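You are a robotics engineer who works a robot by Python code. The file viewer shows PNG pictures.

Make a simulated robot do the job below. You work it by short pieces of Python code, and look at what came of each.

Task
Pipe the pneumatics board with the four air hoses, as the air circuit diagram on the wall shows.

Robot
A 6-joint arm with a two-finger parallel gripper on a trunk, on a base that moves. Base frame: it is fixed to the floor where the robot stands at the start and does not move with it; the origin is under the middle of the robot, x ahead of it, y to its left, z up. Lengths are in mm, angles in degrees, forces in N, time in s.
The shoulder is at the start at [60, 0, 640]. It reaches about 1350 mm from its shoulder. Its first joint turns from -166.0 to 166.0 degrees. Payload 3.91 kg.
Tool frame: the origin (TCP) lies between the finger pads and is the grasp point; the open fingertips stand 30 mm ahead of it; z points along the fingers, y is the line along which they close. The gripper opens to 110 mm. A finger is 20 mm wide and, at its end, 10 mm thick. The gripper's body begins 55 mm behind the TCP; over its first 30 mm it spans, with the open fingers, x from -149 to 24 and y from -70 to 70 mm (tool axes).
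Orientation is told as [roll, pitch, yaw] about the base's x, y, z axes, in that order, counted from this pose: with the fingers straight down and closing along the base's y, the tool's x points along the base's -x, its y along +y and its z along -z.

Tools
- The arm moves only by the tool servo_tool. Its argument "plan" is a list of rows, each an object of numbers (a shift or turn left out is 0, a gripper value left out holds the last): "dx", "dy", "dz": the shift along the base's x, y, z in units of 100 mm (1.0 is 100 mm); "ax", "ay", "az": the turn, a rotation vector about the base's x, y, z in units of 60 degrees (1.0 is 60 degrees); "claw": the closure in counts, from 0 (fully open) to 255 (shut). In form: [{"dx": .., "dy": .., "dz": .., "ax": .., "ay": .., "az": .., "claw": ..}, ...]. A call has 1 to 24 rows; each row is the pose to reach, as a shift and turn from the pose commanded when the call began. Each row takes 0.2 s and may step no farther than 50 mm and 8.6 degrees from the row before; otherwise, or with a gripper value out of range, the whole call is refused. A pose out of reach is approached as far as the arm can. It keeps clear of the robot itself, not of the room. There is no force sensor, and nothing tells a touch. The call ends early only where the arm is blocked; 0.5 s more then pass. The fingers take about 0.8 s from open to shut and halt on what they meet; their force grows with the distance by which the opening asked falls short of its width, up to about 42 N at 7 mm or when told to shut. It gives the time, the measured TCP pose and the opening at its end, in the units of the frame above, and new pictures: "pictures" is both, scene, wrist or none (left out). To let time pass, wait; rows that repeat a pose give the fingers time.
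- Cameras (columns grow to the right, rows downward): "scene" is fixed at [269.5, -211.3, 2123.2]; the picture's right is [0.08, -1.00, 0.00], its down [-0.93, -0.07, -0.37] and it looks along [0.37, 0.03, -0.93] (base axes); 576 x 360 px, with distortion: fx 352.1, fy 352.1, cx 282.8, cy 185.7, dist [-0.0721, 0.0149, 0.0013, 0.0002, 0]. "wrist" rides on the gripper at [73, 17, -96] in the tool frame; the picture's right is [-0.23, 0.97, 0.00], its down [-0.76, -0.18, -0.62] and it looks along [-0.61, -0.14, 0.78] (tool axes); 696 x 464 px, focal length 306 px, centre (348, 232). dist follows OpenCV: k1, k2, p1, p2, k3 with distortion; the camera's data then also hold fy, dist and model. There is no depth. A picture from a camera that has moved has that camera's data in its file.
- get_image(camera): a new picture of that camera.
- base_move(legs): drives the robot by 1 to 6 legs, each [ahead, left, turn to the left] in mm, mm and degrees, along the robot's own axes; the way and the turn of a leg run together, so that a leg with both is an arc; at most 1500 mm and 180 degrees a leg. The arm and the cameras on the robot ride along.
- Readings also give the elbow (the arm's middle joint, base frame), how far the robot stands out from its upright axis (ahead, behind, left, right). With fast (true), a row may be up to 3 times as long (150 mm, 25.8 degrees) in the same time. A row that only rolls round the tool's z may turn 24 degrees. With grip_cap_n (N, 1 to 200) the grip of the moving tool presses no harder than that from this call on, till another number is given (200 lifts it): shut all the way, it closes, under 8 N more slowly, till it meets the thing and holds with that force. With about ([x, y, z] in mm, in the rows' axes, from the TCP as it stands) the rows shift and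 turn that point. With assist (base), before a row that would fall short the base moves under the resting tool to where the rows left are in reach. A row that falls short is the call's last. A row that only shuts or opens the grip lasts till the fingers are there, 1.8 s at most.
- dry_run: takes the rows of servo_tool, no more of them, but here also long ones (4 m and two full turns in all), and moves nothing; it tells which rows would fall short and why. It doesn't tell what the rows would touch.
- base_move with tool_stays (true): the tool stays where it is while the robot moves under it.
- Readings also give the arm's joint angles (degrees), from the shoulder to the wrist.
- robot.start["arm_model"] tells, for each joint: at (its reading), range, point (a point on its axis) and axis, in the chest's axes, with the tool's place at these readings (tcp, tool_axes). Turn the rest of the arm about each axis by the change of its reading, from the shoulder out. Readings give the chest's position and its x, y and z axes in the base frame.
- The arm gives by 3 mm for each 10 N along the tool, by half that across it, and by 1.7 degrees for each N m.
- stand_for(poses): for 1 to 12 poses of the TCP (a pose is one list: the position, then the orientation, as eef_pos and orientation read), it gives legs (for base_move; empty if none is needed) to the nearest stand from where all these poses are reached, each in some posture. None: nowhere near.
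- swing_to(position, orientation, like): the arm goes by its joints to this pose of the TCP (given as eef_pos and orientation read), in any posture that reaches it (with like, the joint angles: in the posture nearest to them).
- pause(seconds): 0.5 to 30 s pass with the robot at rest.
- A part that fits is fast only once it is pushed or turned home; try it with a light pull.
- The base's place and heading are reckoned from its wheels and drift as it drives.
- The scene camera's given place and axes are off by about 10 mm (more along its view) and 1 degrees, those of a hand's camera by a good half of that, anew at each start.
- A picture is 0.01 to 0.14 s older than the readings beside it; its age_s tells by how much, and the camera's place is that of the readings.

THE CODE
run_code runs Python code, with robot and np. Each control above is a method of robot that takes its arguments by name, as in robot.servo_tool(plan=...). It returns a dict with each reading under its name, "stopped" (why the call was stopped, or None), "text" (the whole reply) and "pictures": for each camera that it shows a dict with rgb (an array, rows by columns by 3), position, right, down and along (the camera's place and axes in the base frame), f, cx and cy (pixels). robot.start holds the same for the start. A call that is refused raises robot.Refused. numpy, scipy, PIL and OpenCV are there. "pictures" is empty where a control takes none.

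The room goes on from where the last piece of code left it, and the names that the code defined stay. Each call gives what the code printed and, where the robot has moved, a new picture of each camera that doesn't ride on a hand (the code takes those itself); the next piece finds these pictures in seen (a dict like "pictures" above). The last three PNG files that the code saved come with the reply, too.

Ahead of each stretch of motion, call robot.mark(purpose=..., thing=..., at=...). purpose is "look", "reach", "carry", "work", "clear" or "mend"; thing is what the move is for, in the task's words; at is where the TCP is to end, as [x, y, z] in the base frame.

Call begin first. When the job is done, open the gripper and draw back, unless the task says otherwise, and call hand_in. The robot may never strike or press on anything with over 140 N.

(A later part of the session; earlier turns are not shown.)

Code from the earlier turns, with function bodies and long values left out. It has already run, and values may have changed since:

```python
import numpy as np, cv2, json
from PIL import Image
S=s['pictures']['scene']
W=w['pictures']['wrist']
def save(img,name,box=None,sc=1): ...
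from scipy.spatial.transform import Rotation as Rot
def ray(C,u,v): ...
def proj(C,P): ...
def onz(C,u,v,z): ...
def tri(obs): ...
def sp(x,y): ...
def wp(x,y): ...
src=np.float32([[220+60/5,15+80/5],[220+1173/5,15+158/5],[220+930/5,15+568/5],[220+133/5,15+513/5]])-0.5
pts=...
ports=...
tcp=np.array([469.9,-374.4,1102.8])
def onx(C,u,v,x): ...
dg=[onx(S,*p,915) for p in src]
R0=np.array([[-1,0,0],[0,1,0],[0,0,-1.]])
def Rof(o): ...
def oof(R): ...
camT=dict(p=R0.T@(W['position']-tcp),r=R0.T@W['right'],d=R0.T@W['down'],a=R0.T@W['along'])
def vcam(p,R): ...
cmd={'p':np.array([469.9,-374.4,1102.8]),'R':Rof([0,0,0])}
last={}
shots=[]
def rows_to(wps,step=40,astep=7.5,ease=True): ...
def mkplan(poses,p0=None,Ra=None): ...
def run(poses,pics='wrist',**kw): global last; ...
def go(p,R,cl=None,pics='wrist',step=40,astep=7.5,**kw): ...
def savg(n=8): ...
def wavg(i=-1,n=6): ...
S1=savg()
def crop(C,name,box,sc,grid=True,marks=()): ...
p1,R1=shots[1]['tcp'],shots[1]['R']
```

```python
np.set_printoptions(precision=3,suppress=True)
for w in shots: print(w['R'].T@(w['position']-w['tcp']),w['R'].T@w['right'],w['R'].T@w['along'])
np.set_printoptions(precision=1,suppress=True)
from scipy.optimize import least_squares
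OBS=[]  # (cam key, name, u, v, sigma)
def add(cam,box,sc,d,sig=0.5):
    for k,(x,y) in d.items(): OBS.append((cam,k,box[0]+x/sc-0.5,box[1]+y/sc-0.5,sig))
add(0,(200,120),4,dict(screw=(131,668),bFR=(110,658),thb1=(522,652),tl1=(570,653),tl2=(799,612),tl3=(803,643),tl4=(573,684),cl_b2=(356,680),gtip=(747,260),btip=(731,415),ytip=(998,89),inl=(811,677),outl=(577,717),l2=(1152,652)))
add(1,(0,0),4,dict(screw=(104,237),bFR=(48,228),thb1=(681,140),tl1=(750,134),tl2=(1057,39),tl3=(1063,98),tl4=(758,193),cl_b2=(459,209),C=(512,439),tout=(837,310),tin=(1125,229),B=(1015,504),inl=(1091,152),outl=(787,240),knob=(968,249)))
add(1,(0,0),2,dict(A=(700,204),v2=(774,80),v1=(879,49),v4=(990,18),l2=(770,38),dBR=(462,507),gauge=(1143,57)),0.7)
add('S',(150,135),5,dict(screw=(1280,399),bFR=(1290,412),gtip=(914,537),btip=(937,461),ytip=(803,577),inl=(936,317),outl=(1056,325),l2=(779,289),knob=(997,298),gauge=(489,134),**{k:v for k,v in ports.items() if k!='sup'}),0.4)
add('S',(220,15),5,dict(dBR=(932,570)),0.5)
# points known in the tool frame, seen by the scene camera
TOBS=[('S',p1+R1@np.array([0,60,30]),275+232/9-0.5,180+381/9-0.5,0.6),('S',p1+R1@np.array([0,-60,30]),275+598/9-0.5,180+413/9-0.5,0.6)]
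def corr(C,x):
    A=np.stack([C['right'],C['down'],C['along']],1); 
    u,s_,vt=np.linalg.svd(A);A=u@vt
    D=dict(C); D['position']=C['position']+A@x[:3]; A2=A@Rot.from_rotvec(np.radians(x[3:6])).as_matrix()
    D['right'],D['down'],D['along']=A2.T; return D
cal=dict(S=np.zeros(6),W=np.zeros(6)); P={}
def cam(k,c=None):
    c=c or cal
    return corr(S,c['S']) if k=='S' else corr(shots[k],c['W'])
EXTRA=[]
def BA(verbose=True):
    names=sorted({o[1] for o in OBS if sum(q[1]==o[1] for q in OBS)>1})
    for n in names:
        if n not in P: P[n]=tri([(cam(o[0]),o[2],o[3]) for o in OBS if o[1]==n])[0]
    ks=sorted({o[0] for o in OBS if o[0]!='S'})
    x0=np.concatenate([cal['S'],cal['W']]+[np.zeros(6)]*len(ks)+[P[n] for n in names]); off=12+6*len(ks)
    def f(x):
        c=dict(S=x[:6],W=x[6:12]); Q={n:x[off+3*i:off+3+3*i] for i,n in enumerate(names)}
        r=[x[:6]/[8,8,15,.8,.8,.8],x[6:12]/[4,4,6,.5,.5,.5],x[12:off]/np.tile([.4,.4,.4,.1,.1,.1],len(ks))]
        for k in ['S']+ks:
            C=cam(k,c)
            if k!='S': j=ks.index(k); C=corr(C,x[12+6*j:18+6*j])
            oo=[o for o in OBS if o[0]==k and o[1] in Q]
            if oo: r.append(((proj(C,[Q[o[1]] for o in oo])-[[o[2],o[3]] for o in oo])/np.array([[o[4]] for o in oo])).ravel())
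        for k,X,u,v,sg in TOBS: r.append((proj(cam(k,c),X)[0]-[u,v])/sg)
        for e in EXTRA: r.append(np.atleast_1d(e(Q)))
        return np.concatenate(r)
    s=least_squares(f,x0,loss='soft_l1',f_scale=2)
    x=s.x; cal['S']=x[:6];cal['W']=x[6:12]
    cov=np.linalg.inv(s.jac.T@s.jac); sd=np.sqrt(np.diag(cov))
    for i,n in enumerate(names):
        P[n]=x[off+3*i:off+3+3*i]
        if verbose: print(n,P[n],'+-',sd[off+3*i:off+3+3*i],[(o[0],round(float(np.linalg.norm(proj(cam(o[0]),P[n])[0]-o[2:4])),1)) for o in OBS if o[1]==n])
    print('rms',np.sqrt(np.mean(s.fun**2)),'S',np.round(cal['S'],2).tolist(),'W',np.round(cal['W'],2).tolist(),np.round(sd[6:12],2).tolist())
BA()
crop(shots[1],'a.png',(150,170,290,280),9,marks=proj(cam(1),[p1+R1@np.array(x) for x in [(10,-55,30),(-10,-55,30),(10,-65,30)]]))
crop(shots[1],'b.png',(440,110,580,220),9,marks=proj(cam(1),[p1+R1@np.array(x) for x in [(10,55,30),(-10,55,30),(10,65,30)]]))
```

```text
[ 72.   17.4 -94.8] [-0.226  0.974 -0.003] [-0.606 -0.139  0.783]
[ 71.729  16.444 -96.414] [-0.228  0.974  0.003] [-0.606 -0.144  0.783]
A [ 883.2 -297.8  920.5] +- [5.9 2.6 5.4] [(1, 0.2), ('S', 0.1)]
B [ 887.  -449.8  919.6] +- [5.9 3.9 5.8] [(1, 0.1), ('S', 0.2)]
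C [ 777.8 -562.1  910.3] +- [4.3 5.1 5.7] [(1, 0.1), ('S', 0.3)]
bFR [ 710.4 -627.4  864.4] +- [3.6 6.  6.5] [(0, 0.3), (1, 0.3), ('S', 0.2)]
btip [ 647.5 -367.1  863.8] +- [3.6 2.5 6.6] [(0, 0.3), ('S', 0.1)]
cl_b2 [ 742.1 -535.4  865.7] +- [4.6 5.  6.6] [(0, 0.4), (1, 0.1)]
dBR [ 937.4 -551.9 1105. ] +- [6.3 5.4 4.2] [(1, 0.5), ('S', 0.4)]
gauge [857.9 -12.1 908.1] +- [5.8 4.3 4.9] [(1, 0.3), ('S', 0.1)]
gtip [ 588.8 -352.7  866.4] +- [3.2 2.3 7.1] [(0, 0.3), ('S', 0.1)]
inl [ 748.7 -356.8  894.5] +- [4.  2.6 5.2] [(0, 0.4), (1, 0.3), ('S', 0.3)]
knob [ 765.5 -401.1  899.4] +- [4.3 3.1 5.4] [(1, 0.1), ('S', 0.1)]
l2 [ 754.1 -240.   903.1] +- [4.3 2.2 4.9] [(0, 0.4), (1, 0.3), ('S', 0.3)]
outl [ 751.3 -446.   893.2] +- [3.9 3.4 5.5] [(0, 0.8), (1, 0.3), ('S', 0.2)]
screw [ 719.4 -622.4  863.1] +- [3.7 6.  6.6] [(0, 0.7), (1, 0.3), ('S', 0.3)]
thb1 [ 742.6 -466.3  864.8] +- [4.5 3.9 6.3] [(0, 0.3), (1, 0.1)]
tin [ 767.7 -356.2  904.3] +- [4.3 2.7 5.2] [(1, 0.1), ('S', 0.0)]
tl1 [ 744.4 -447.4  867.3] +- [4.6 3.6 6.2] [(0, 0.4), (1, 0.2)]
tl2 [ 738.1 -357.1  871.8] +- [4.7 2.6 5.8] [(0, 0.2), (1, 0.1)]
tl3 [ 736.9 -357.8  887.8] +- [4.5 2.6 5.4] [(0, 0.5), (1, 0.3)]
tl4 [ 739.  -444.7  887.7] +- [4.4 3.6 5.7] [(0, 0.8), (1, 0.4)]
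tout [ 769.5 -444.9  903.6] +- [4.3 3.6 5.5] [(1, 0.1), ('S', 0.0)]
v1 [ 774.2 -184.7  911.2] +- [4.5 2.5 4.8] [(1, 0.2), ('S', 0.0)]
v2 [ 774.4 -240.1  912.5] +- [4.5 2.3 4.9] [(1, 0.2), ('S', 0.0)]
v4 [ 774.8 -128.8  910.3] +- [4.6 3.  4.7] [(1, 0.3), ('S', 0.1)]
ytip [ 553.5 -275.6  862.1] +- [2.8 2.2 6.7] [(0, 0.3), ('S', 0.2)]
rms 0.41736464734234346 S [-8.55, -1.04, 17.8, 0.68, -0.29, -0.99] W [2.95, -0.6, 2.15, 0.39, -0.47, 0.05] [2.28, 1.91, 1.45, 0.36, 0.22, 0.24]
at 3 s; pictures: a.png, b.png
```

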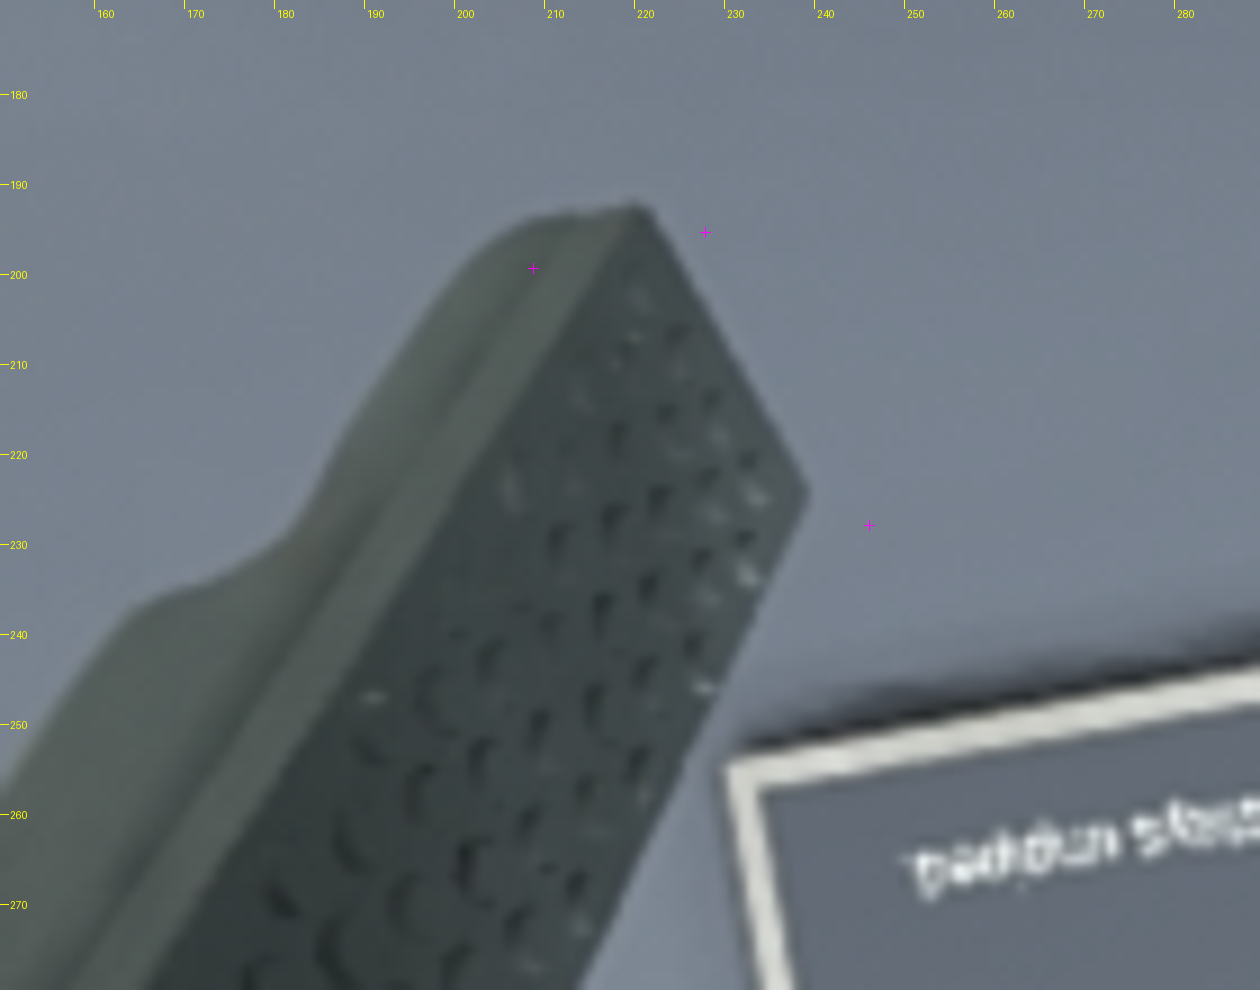

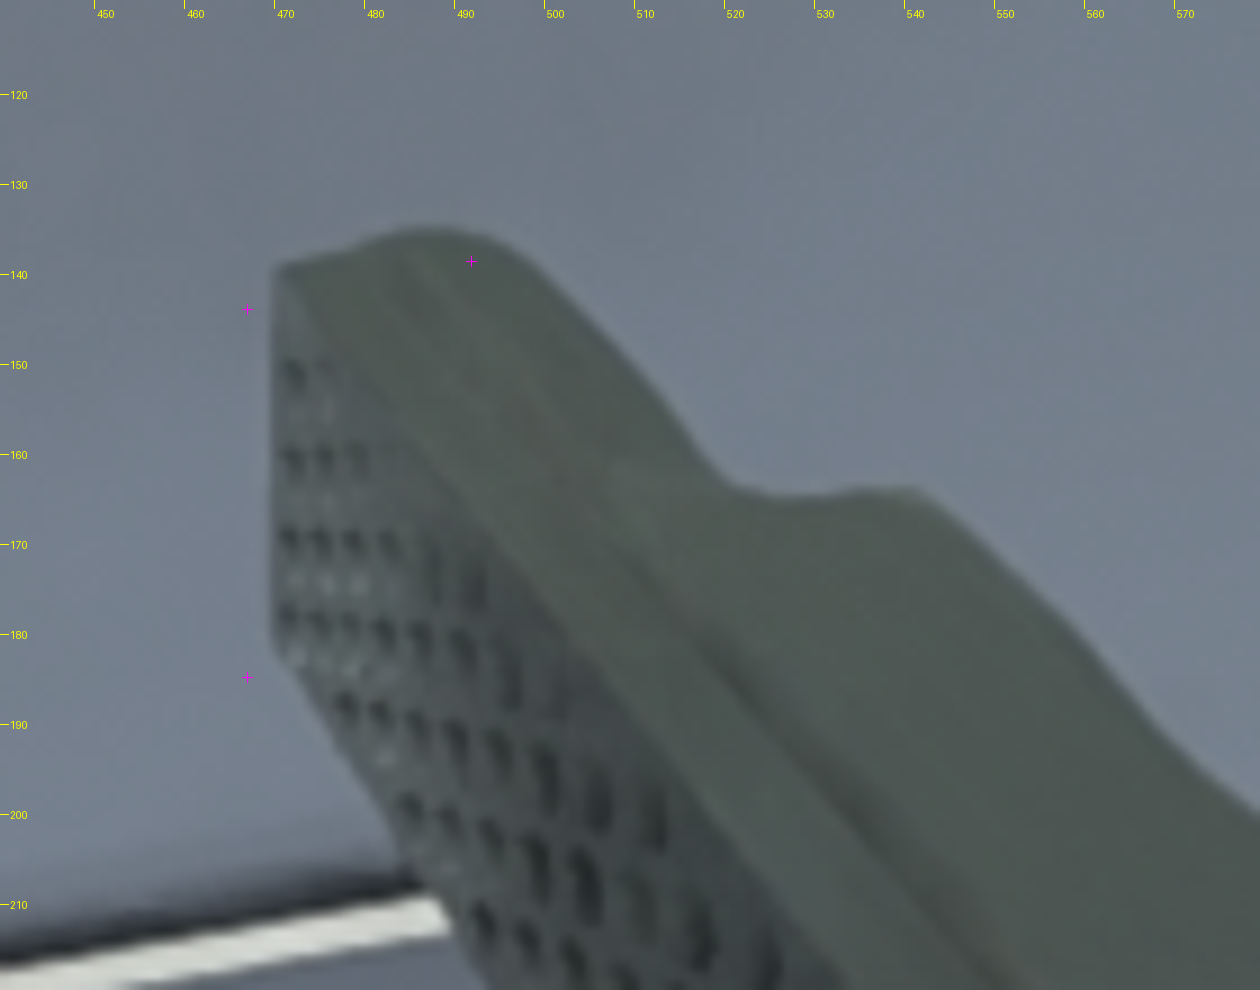

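```python
AM=robot.start['arm_model']; CH=np.array(robot.start['chest position']); CA=np.array(robot.start['chest axes']).T
JI=[0,1,3,4,5,6]
def fk(q,full=False):
    Rr=np.eye(3);t=np.zeros(3);pts_=[]
    for j,a in zip(JI,q):
        ax=np.array(AM['axis'][j]);ax=ax/np.linalg.norm(ax);pt=np.array(AM['point'][j])
        pts_.append(CH+CA@(Rr@pt+t))
        Rj=Rot.from_rotvec(ax*np.radians(a-AM['at'][j])).as_matrix()
        t=t+Rr@(pt-Rj@pt);Rr=Rr@Rj
    p=CH+CA@(Rr@np.array(AM['tcp'])+t);R=CA@Rr@np.array(AM['tool_axes']).T
    return (p,R,pts_) if full else (p,R)
def ik(p,R,q0):
    def f(q):
        a,b=fk(q);return np.concatenate([a-p,200*Rot.from_matrix(b@R.T).as_rotvec()])
    s=least_squares(f,q0);return s.x
def qnow(): return np.array(last['joint angles'])[JI]
print(fk(qnow())[0],oof(fk(qnow())[1]))
def Rtu(t,u,th=45):
    t=np.array(t,float);u=np.array(u,float);s,c=np.sin(np.radians(th)),np.cos(np.radians(th))
    z=s*t-c*u;x=-(c*t+s*u);return np.stack([x,np.cross(z,x),z],1)
def hv(az): return np.array([np.cos(np.radians(az)),np.sin(np.radians(az)),0])
def Rpick(az,th=45): return Rtu(hv(az),(0,0,1),th)
def Rins(az,th=45): return Rtu((0,0,-1),hv(az),th)
G=np.array([0,0,22.])
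def follow(seq,q,n=8):
    p0,Ra=fk(q)
    for nm,g,R in seq:
        p=np.array(g)-R@G; rv=Rot.from_matrix(R@Ra.T).as_rotvec();Q=[]
        for i in range(1,n+1):
            q=ik(p0+(p-p0)*i/n,Rot.from_rotvec(rv*i/n).as_matrix()@Ra,q);Q.append(q)
        print('  ',nm,q,'min q5',np.min(np.array(Q)[:,4]).round(),'elbow',fk(q,True)[2][2]); p0,Ra=p,R
    return q
for k,v in pts.items(): print(k,onz(cam('S'),*sp(*v),862))
print('sup',onz(cam('S'),*sp(*ports['sup']),918))
q0=qnow()
for nm,g,az,port,azs in [('yL',(570,245,862),90,'v2',(120,140,160,180)),('yR',(553,-245,862),-90,'B',(-120,-140,-160,-180)),('gL',(589,65,862),90,'A',(120,140,160,180)),('rR',(622,-570,862),-90,'v1',(-120,-140,-160,-180)),('bL',(660,120,862),90,'v4',(120,140,160,180))]:
    print(nm)
    follow([('pick',g,Rpick(az))]+[(a,P[port]+[0,0,18],Rins(a)) for a in azs],q0,5)
```

```text
[ 558.3 -287.2 1112.5] [ -0.3 -51.8   0.4]
bL [655.  146.9 862. ]
bR [ 648.  -367.1  862. ]
rL [ 618.4 -156.7  862. ]
rR [ 626.8 -597.5  862. ]
gL [581.7  87.7 862. ]
gR [ 589.7 -352.9  862. ]
yL [560.5 264.5 862. ]
yR [ 553.1 -275.3  862. ]
bFL [697.   52.9 862. ]
bFR [ 710.8 -629.   862. ]
bBL [916.8  60.2 862. ]
bBR [ 933.  -627.2  862. ]
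tFR [ 492.5 -656.9  862. ]
tBR [ 933.6 -649.6  862. ]
sup [780.2 -13.1 918. ]
yL
   pick [  -9.3   -3.5  121.    50.6   64.6 -104.5] min q5 55.0 elbow [  70.3    2.3 1234.8]
   120 [   9.1    6.2  102.8  -46.3   49.4 -104.7] min q5 49.0 elbow [ 168.3  -16.7 1224.7]
   140 [  13.1    2.9  106.6  -35.1   33.9 -130. ] min q5 34.0 elbow [ 134.1  -16.6 1230.1]
   160 [  18.2    1.6  108.1   -2.9   25.4 -176.1] min q5 25.0 elbow [ 119.5  -19.  1231.6]
   180 [  23.5    2.6  107.    32.1   32.  -225.1] min q5 25.0 elbow [ 126.8  -28.4 1230.5]
yR
   pick [  9.8  -5.1 122.6 -50.7  64.3 104.2] min q5 30.0 elbow [  54.     1.7 1234.9]
   -120 [38.3 38.2 54.6 44.5 93.9 82.2] min q5 62.0 elbow [ 376.  -248.8 1077.9]
   -140 [38.2 31.3 66.2 45.4 76.4 93.1] min q5 76.0 elbow [ 332.8 -213.9 1123.1]
   -160 [ 36.8  25.6  75.1  43.5  59.2 106.8] min q5 59.0 elbow [ 298.7 -177.7 1154.9]
   -180 [ 34.   21.5  81.3  35.3  43.2 127.2] min q5 43.0 elbow [ 276.  -145.3 1174.7]
gL
   pick [  10.3   -1.5  119.    45.4   77.6 -116.7] min q5 58.0 elbow [  90.5   -4.9 1234.1]
   120 [  12.1   17.1   87.6  -42.9   50.3 -111.3] min q5 50.0 elbow [ 274.   -45.3 1193.2]
   140 [  15.6   14.    91.9  -30.1   35.6 -137. ] min q5 36.0 elbow [ 241.2  -49.9 1204.4]
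   160 [  19.9   12.9   93.4   -0.1   28.7 -179.8] min q5 29.0 elbow [ 226.4  -59.6 1208. ]
   180 [  24.2   14.    91.9   30.    35.5 -222.8] min q5 29.0 elbow [ 231.3  -76.5 1204.5]
rR
   pick [ 36.1  13.  101.5 -50.5  47.7  83.3] min q5 28.0 elbow [ 204.3 -104.7 1207.5]
   -120 [27.1 12.7 94.5 46.7 75.8 79.5] min q5 57.0 elbow [ 216.6  -79.5 1208.3]
   -140 [ 26.    7.7 101.1  48.2  60.   93. ] min q5 60.0 elbow [ 172.2  -54.1 1221.7]
   -160 [ 23.1   3.4 106.1  44.4  43.7 111.2] min q5 44.0 elbow [ 134.8  -31.3 1229.3]
   -180 [ 18.5   0.7 109.2  27.2  29.4 142.6] min q5 29.0 elbow [ 110.9  -16.4 1232.5]
bL
   pick [   3.9    4.5  112.3   47.2   74.  -112.1] min q5 56.0 elbow [ 151.9   -5.7 1227.8]
   120 [ -0.9   5.5 103.8 -48.1  56.  -96.3] min q5 56.0 elbow [ 162.9    2.2 1226. ]
   140 [   2.5    1.5  108.3  -42.2   39.8 -116.7] min q5 40.0 elbow [ 122.2   -2.1 1231.7]
   160 [   7.5   -0.7  110.8  -19.7   26.9 -153.4] min q5 27.0 elbow [  98.9   -4.5 1233.6]
   180 [  13.1   -0.6  110.7   20.6   27.2 -207.9] min q5 25.0 elbow [  98.5   -8.4 1233.6]
at 3 s; pictures: none, as the robot has not moved
```

```python
P['sup']=onz(cam('S'),*sp(*ports['sup']),918)
G=np.array([6.1,0,26.1])
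def tp(g,R): return np.array(g,float)-R@G
Rp=Rpick(90); gy=np.array([560,236,862.])
pre=tp(gy+[0,-70,90],Rp)
print(pre,oof(Rp))
def interp(pa,Ra,pb,Rb,s): return pa+(pb-pa)*s,Rot.from_rotvec(Rot.from_matrix(Rb@Ra.T).as_rotvec()*s).as_matrix()@Ra
for s in (0.2,0.3,0.4,0.5,0.6,1):
    p,R=interp(cmd['p'],cmd['R'],pre,Rp,s); C=vcam(p,R)
    print(s,p,C['position'],{k:proj(C,P[k])[0].round().tolist() for k in ('sup','v4','v1','v2','tin','A','B','gauge')},proj(C,gy))
crop(S1,'a.png',(120,130,300,260),7,marks=proj(cam('S'),[gy]))
crop(S,'b.png',(310,195,410,305),10,marks=proj(cam('S'),[tcp+R0@np.array(x) for x in [(73,17,-96),(-149,0,-55),(-149,0,-85),(-149,0,-115),(0,70,-55),(0,-70,-55),(0,60,30),(0,0,-205)]]))
```

```text
[560.  151.9 974.8] [  0. -45.  90.]
0.2 [ 560.  -201.6 1083. ] [ 441.5 -221.8 1086.9] {'sup': [445.0, 83.0], 'v4': [353.0, 81.0], 'v1': [305.0, 85.0], 'v2': [253.0, 90.0], 'tin': [131.0, 88.0], 'A': [222.0, 139.0], 'B': [103.0, 151.0], 'gauge': [419.0, 105.0]} [[ 938.7 -202.9]]
0.3 [ 560.  -157.4 1069.4] [ 446.1 -195.8 1074.8] {'sup': [381.0, 110.0], 'v4': [288.0, 102.0], 'v1': [235.0, 102.0], 'v2': [175.0, 103.0], 'tin': [18.0, 90.0], 'A': [144.0, 151.0], 'B': [-13.0, 158.0], 'gauge': [359.0, 128.0]} [[749.5 -77.6]]
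0.4 [ 560.  -113.3 1055.9] [ 453.5 -168.9 1062.8] {'sup': [319.0, 129.0], 'v4': [215.0, 114.0], 'v1': [150.0, 111.0], 'v2': [72.0, 107.0], 'tin': [-166.0, 76.0], 'A': [37.0, 158.0], 'B': [-204.0, 158.0], 'gauge': [299.0, 145.0]} [[636.4  -8.7]]
0.5 [ 560.   -69.1 1042.4] [ 463.6 -140.6 1050.8] {'sup': [254.0, 143.0], 'v4': [123.0, 119.0], 'v1': [32.0, 110.0], 'v2': [-90.0, 98.0], 'tin': [-581.0, 17.0], 'A': [-133.0, 159.0], 'B': [-632.0, 142.0], 'gauge': [233.0, 157.0]} [[557.8  33.8]]
0.6 [ 560.   -24.9 1028.9] [ 476.  -110.5 1038.9] {'sup': [175.0, 151.0], 'v4': [-14.0, 113.0], 'v1': [-176.0, 90.0], 'v2': [-440.0, 54.0], 'tin': [-2978.0, -403.0], 'A': [-496.0, 146.0], 'B': [-2906.0, 8.0], 'gauge': [154.0, 166.0]} [[497.7  61.6]]
1 [560.  151.9 974.8] [542.6  33.9 990.9] {'sup': [18743.0, 2706.0], 'v4': [1037.0, 371.0], 'v1': [831.0, 335.0], 'v2': [727.0, 316.0], 'tin': [612.0, 307.0], 'A': [796.0, 279.0], 'B': [657.0, 273.0], 'gauge': [-11048.0, -792.0]} [[339.8  86.9]]
at 3 s; pictures: a.png, b.png
```

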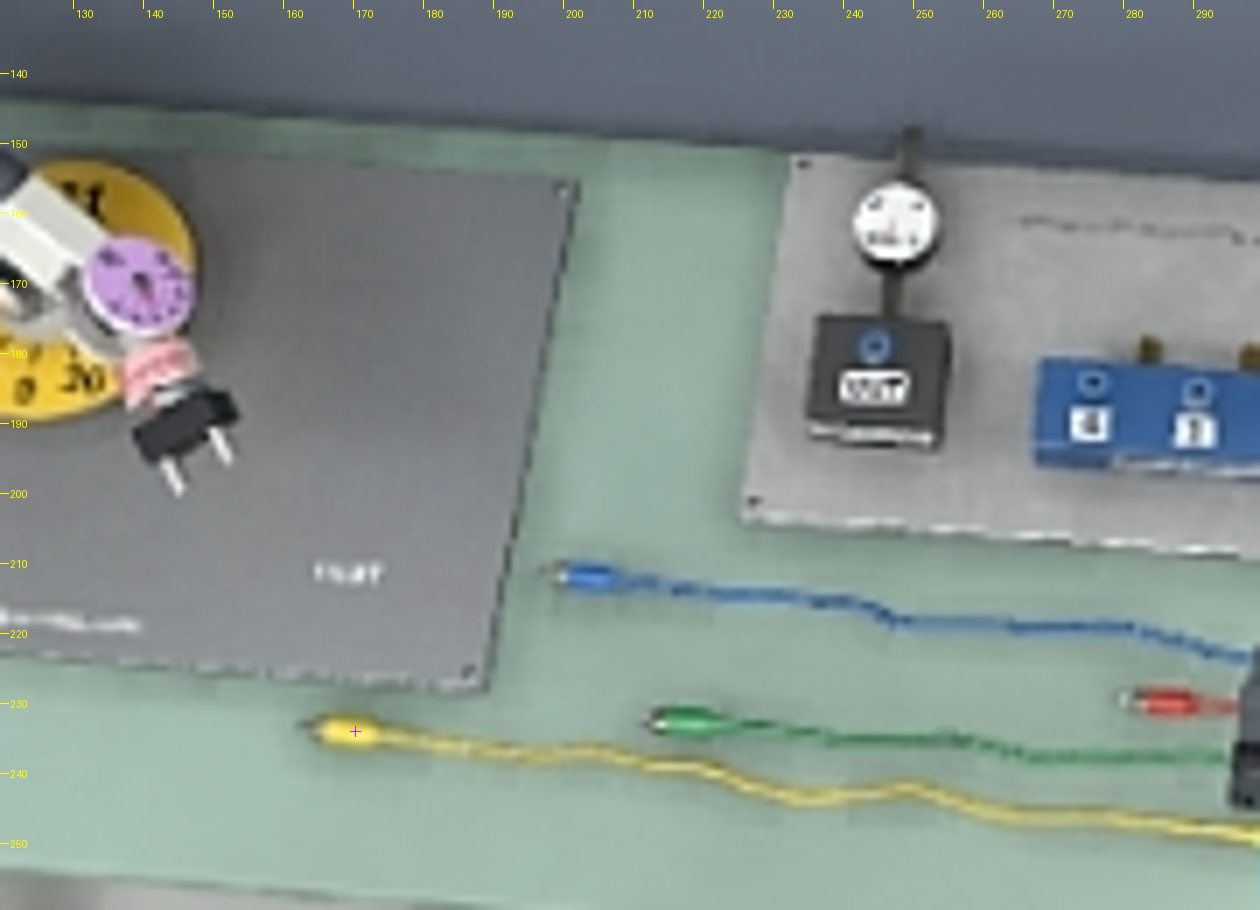

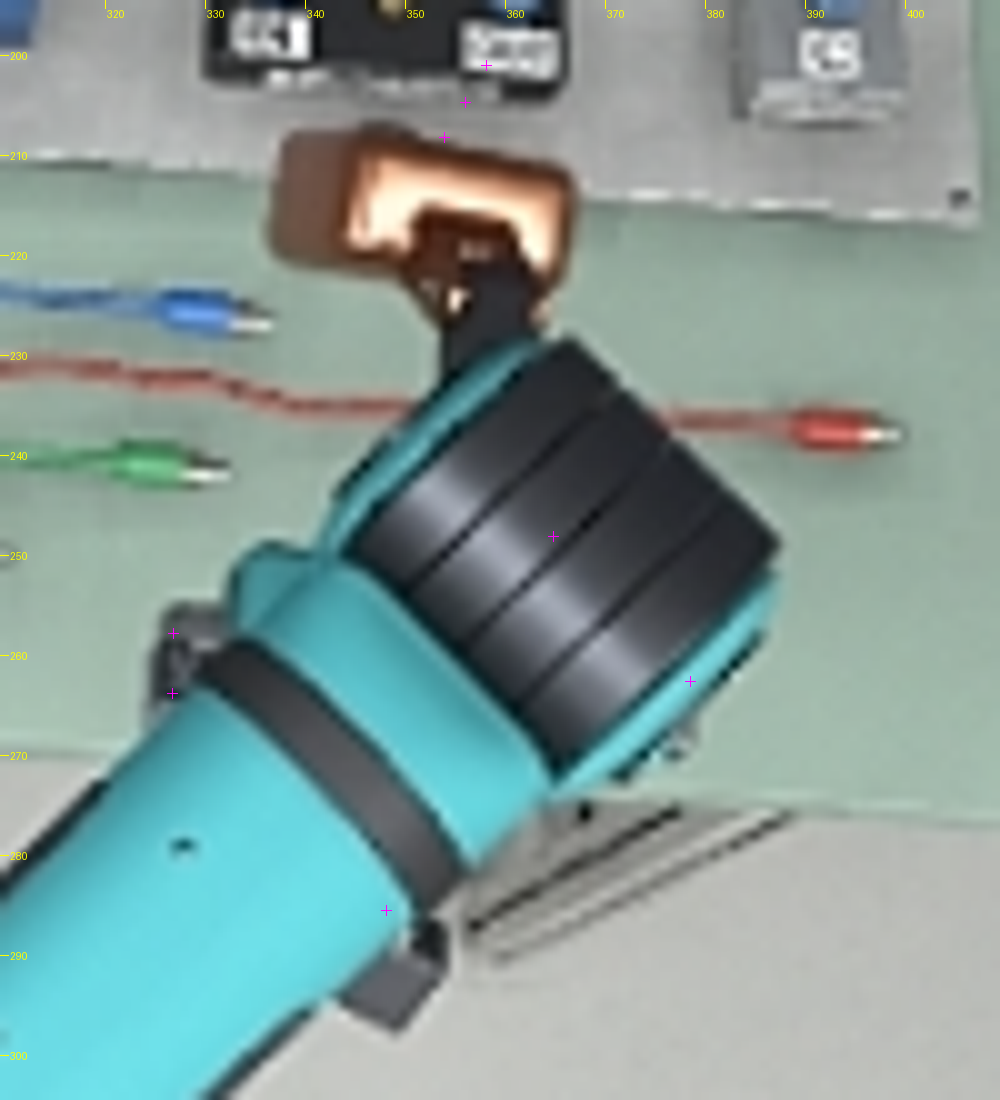

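```python
robot.mark(purpose='reach',thing='yellow air hose, left plug',at=tp(gy,Rp).tolist())
p,R=interp(cmd['p'],cmd['R'],pre,Rp,0.3)
go(p,R); wavg()
go(pre,Rp,181); wavg()
S2=savg()
save(shots[2]['rgb'],'a.png',None,2);save(shots[3]['rgb'],'b.png',None,2)
w=shots[3]
crop(S2,'c.png',(130,180,270,300),8,marks=proj(cam('S'),[w['tcp']+w['R']@np.array(x) for x in [(73,17,-96),(-149,0,-55),(-149,0,-85),(-149,0,-115),(0,70,-55),(0,-70,-55),(0,20,30),(0,-20,30),(0,0,-205)]]))
np.set_printoptions(precision=3,suppress=True)
for w in shots: print(w['R'].T@(w['position']-w['tcp']),w['R'].T@w['right'],w['R'].T@w['along'])
np.set_printoptions(precision=1,suppress=True)
```

```text
t 4.3 pos [558.3, -155.0, 1073.4] cmd [ 560.  -157.4 1069.4] ori [-2.2, -50.2, 28.3] cmd [ -1.9 -50.   28.4] open 110.1 q [32.1, -17.2, 0.0, 113.6, 47.8, 61.3, -75.0]
shot 2
t 7.5 pos [560.5, 153.8, 976.1] cmd [560.  151.9 974.8] ori [0.4, -45.2, 89.6] cmd [ -0. -45.  90.] open 32.2 q [-1.0, -8.2, 0.0, 114.6, 46.4, 77.8, -101.0]
shot 3
[ 72.   17.4 -94.8] [-0.226  0.974 -0.003] [-0.606 -0.139  0.783]
[ 71.729  16.444 -96.414] [-0.228  0.974  0.003] [-0.606 -0.144  0.783]
[ 74.126  17.603 -96.434] [-0.227  0.974 -0.001] [-0.606 -0.14   0.783]
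[ 72.505  16.238 -96.035] [-0.228  0.974 -0.   ] [-0.606 -0.141  0.783]
at 8 s; pictures: scene, a.png, b.png, c.png
```

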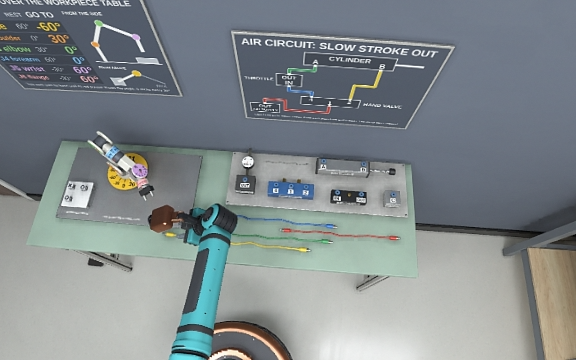

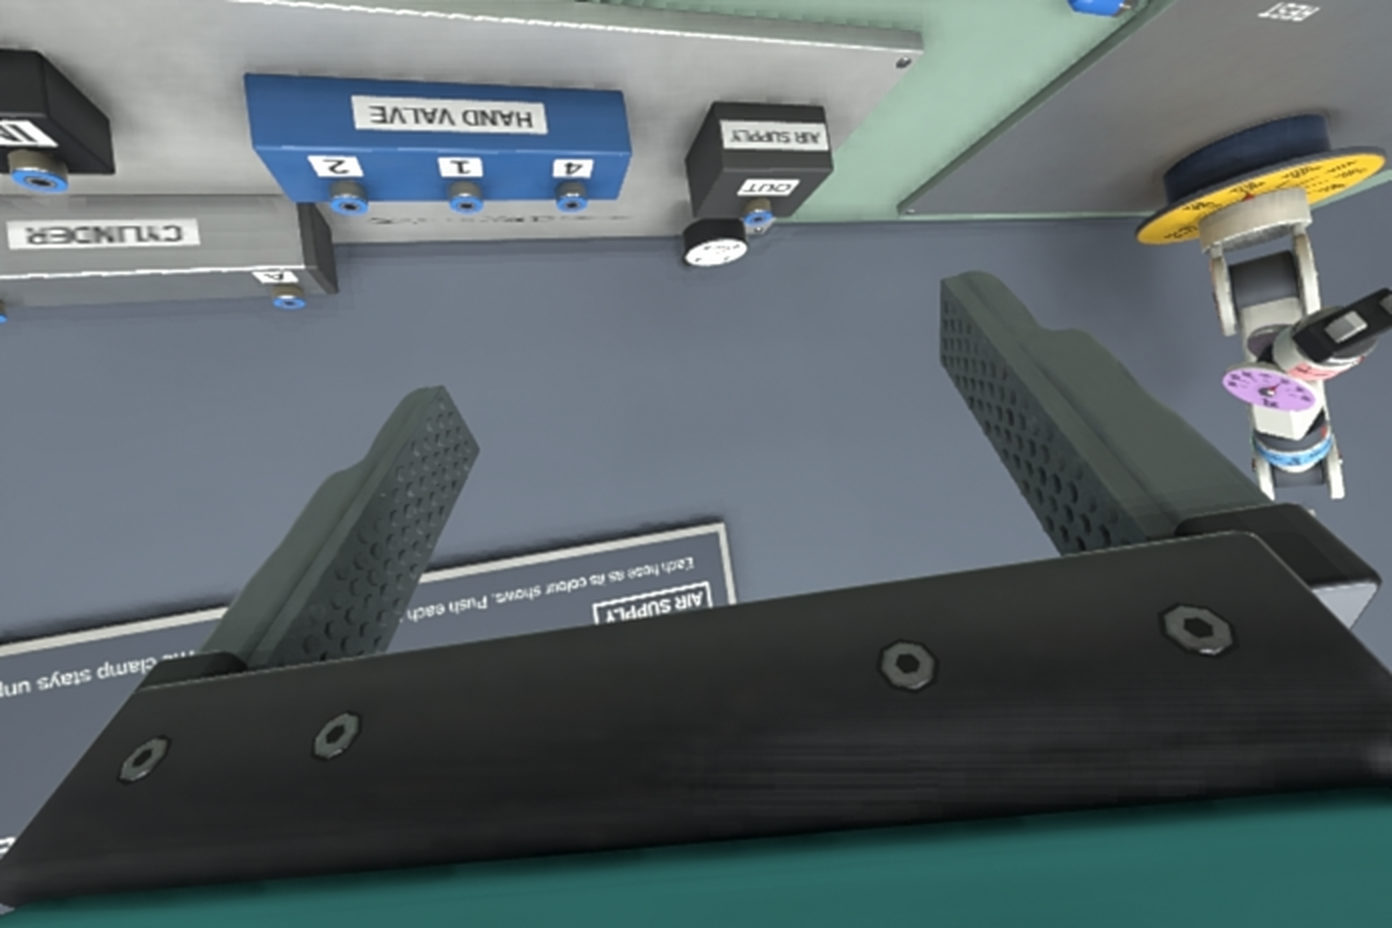

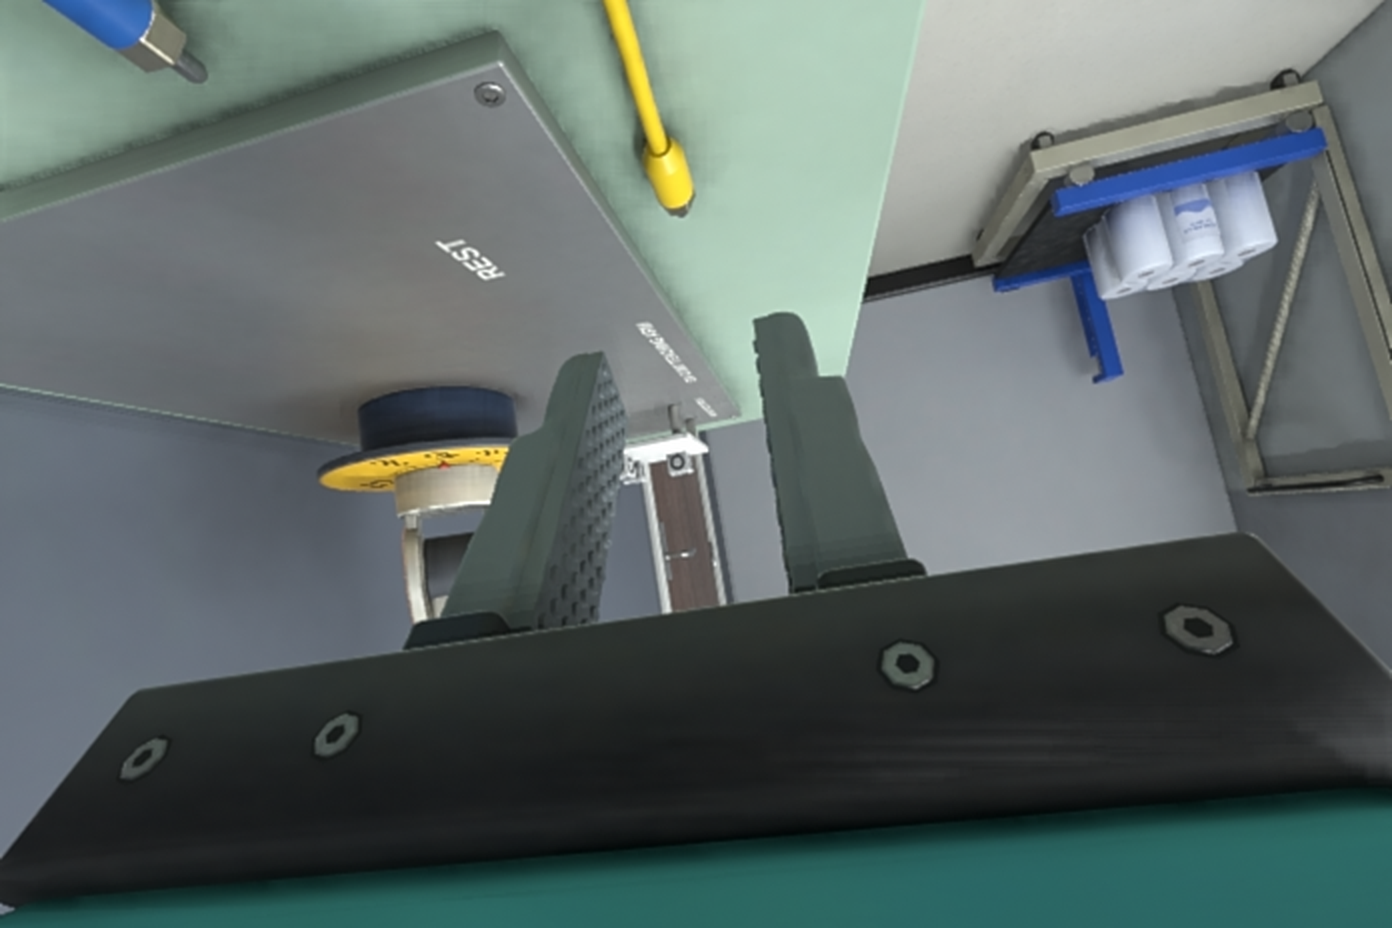

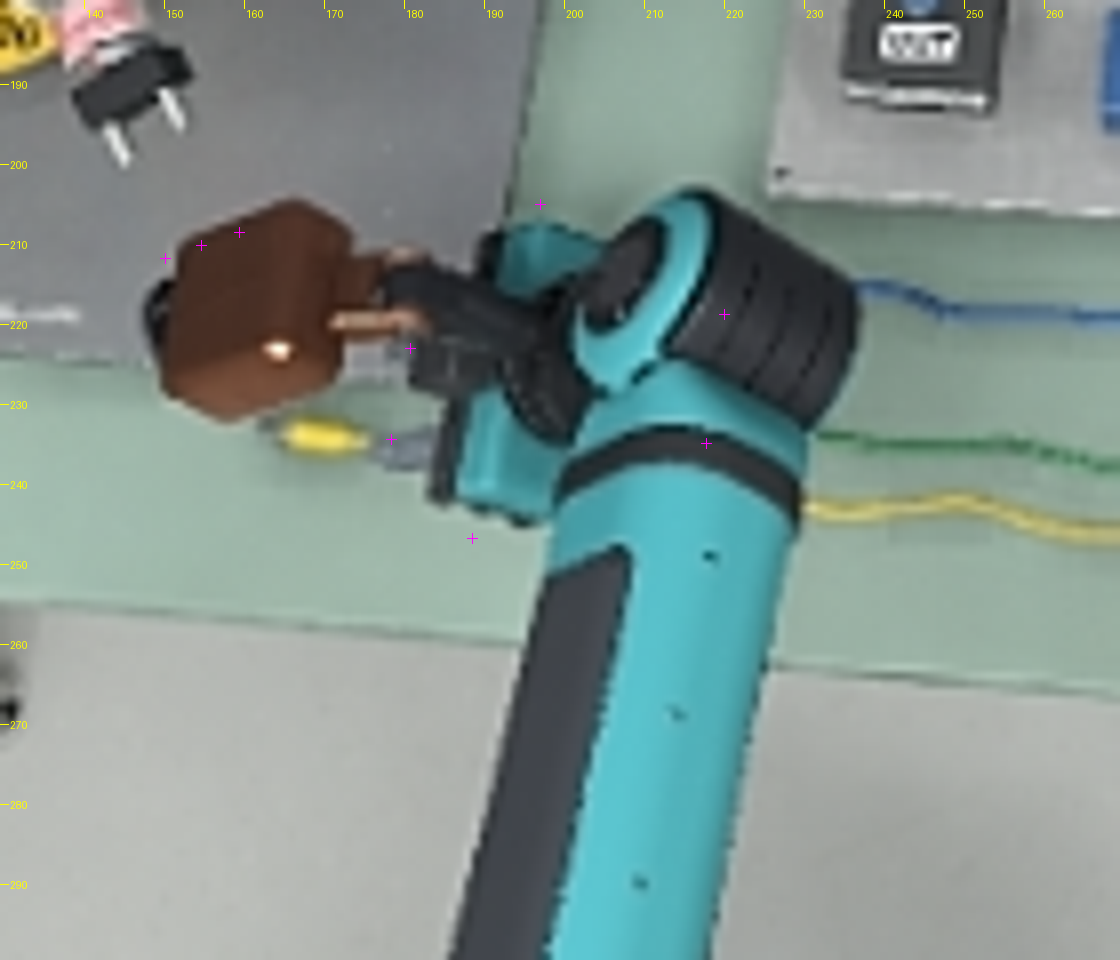

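```python
crop(shots[2],'a.png',(0,20,240,170),6)
crop(shots[2],'b.png',(220,0,480,150),6)
crop(shots[3],'c.png',(20,0,400,210),4)
```

```text
at 8 s; pictures: a.png, b.png, c.png
```

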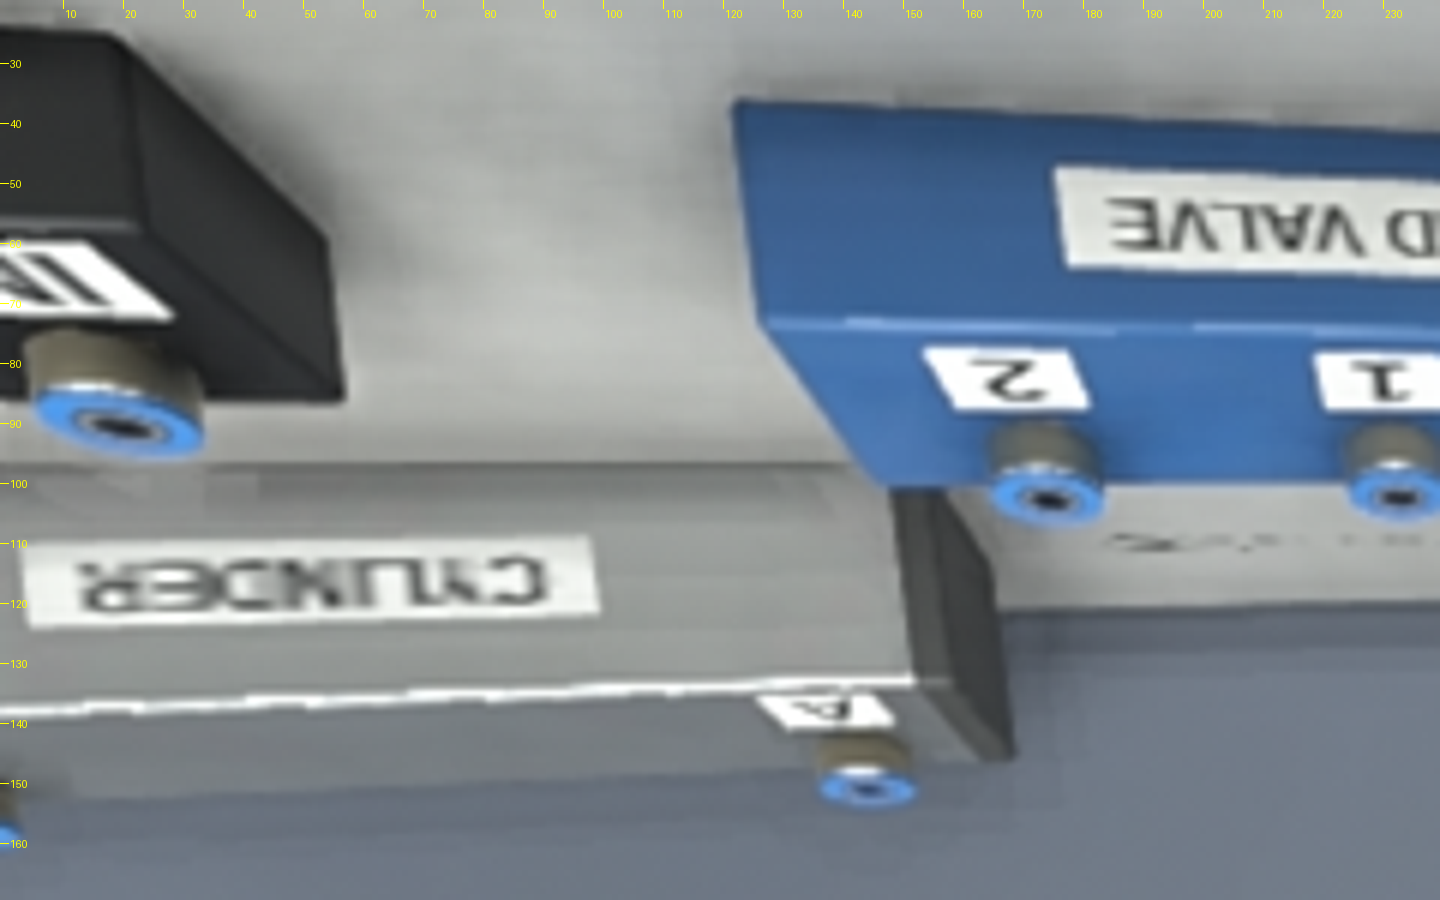

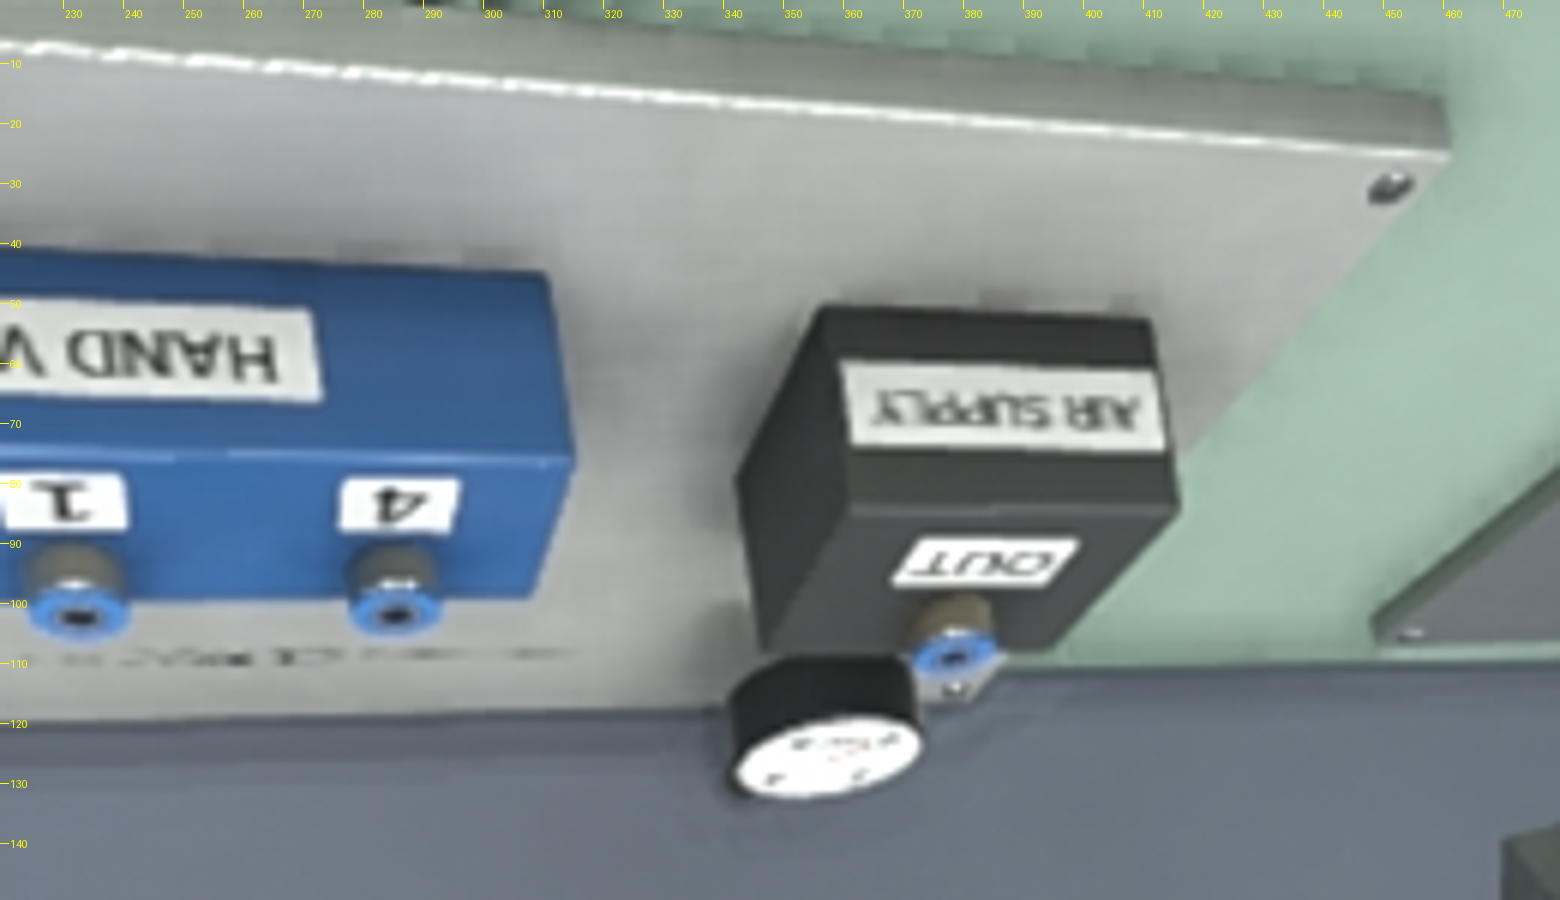

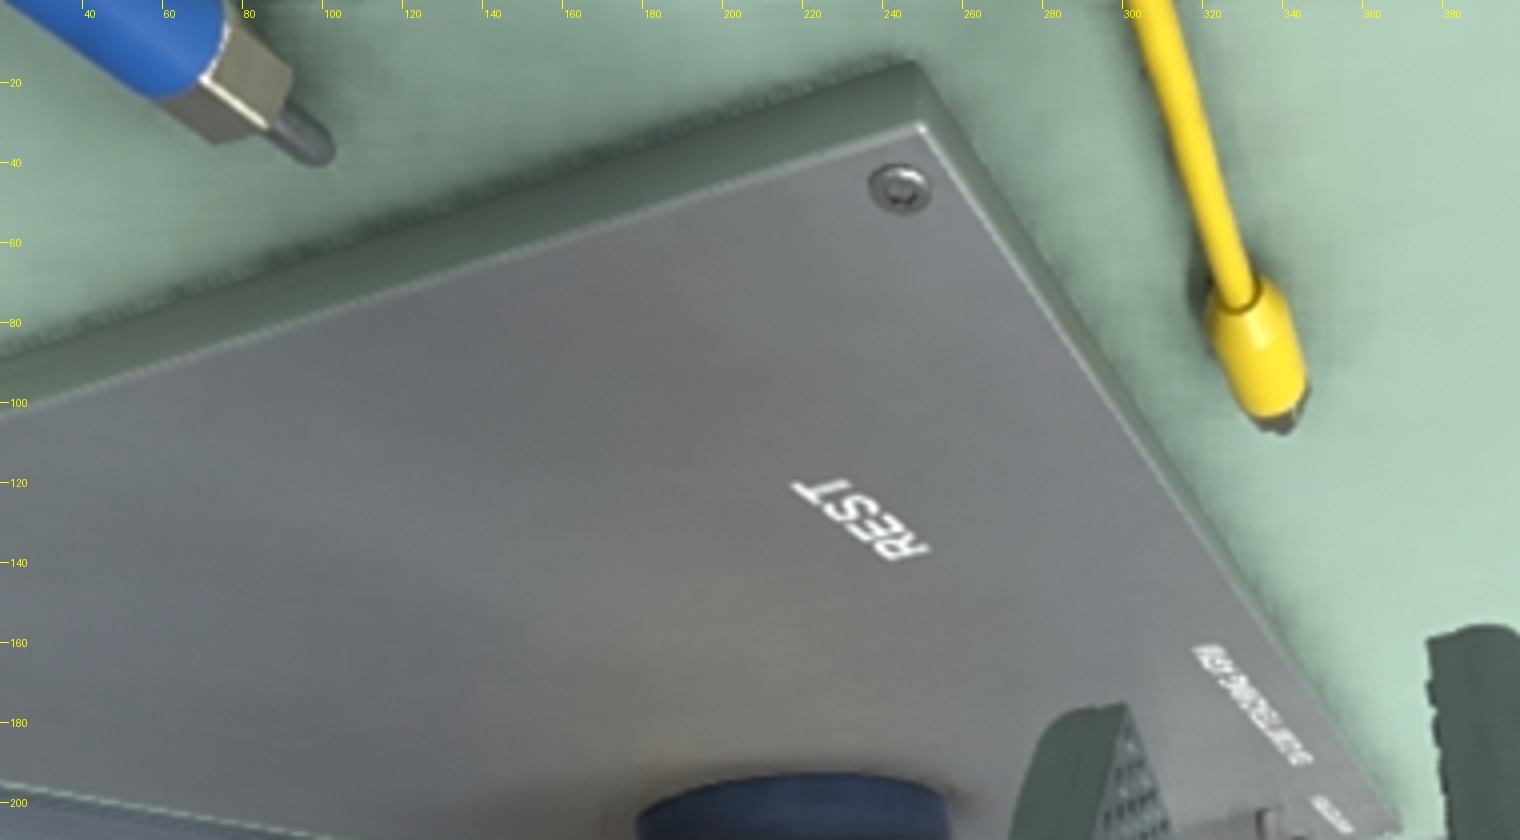

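```python
crop(shots[3],'a.png',(240,130,440,330),6)
crop(S1,'b.png',(150,140,270,250),10)
crop(shots[1],'c.png',(320,0,620,130),5)
```

```text
at 8 s; pictures: a.png, b.png, c.png
```

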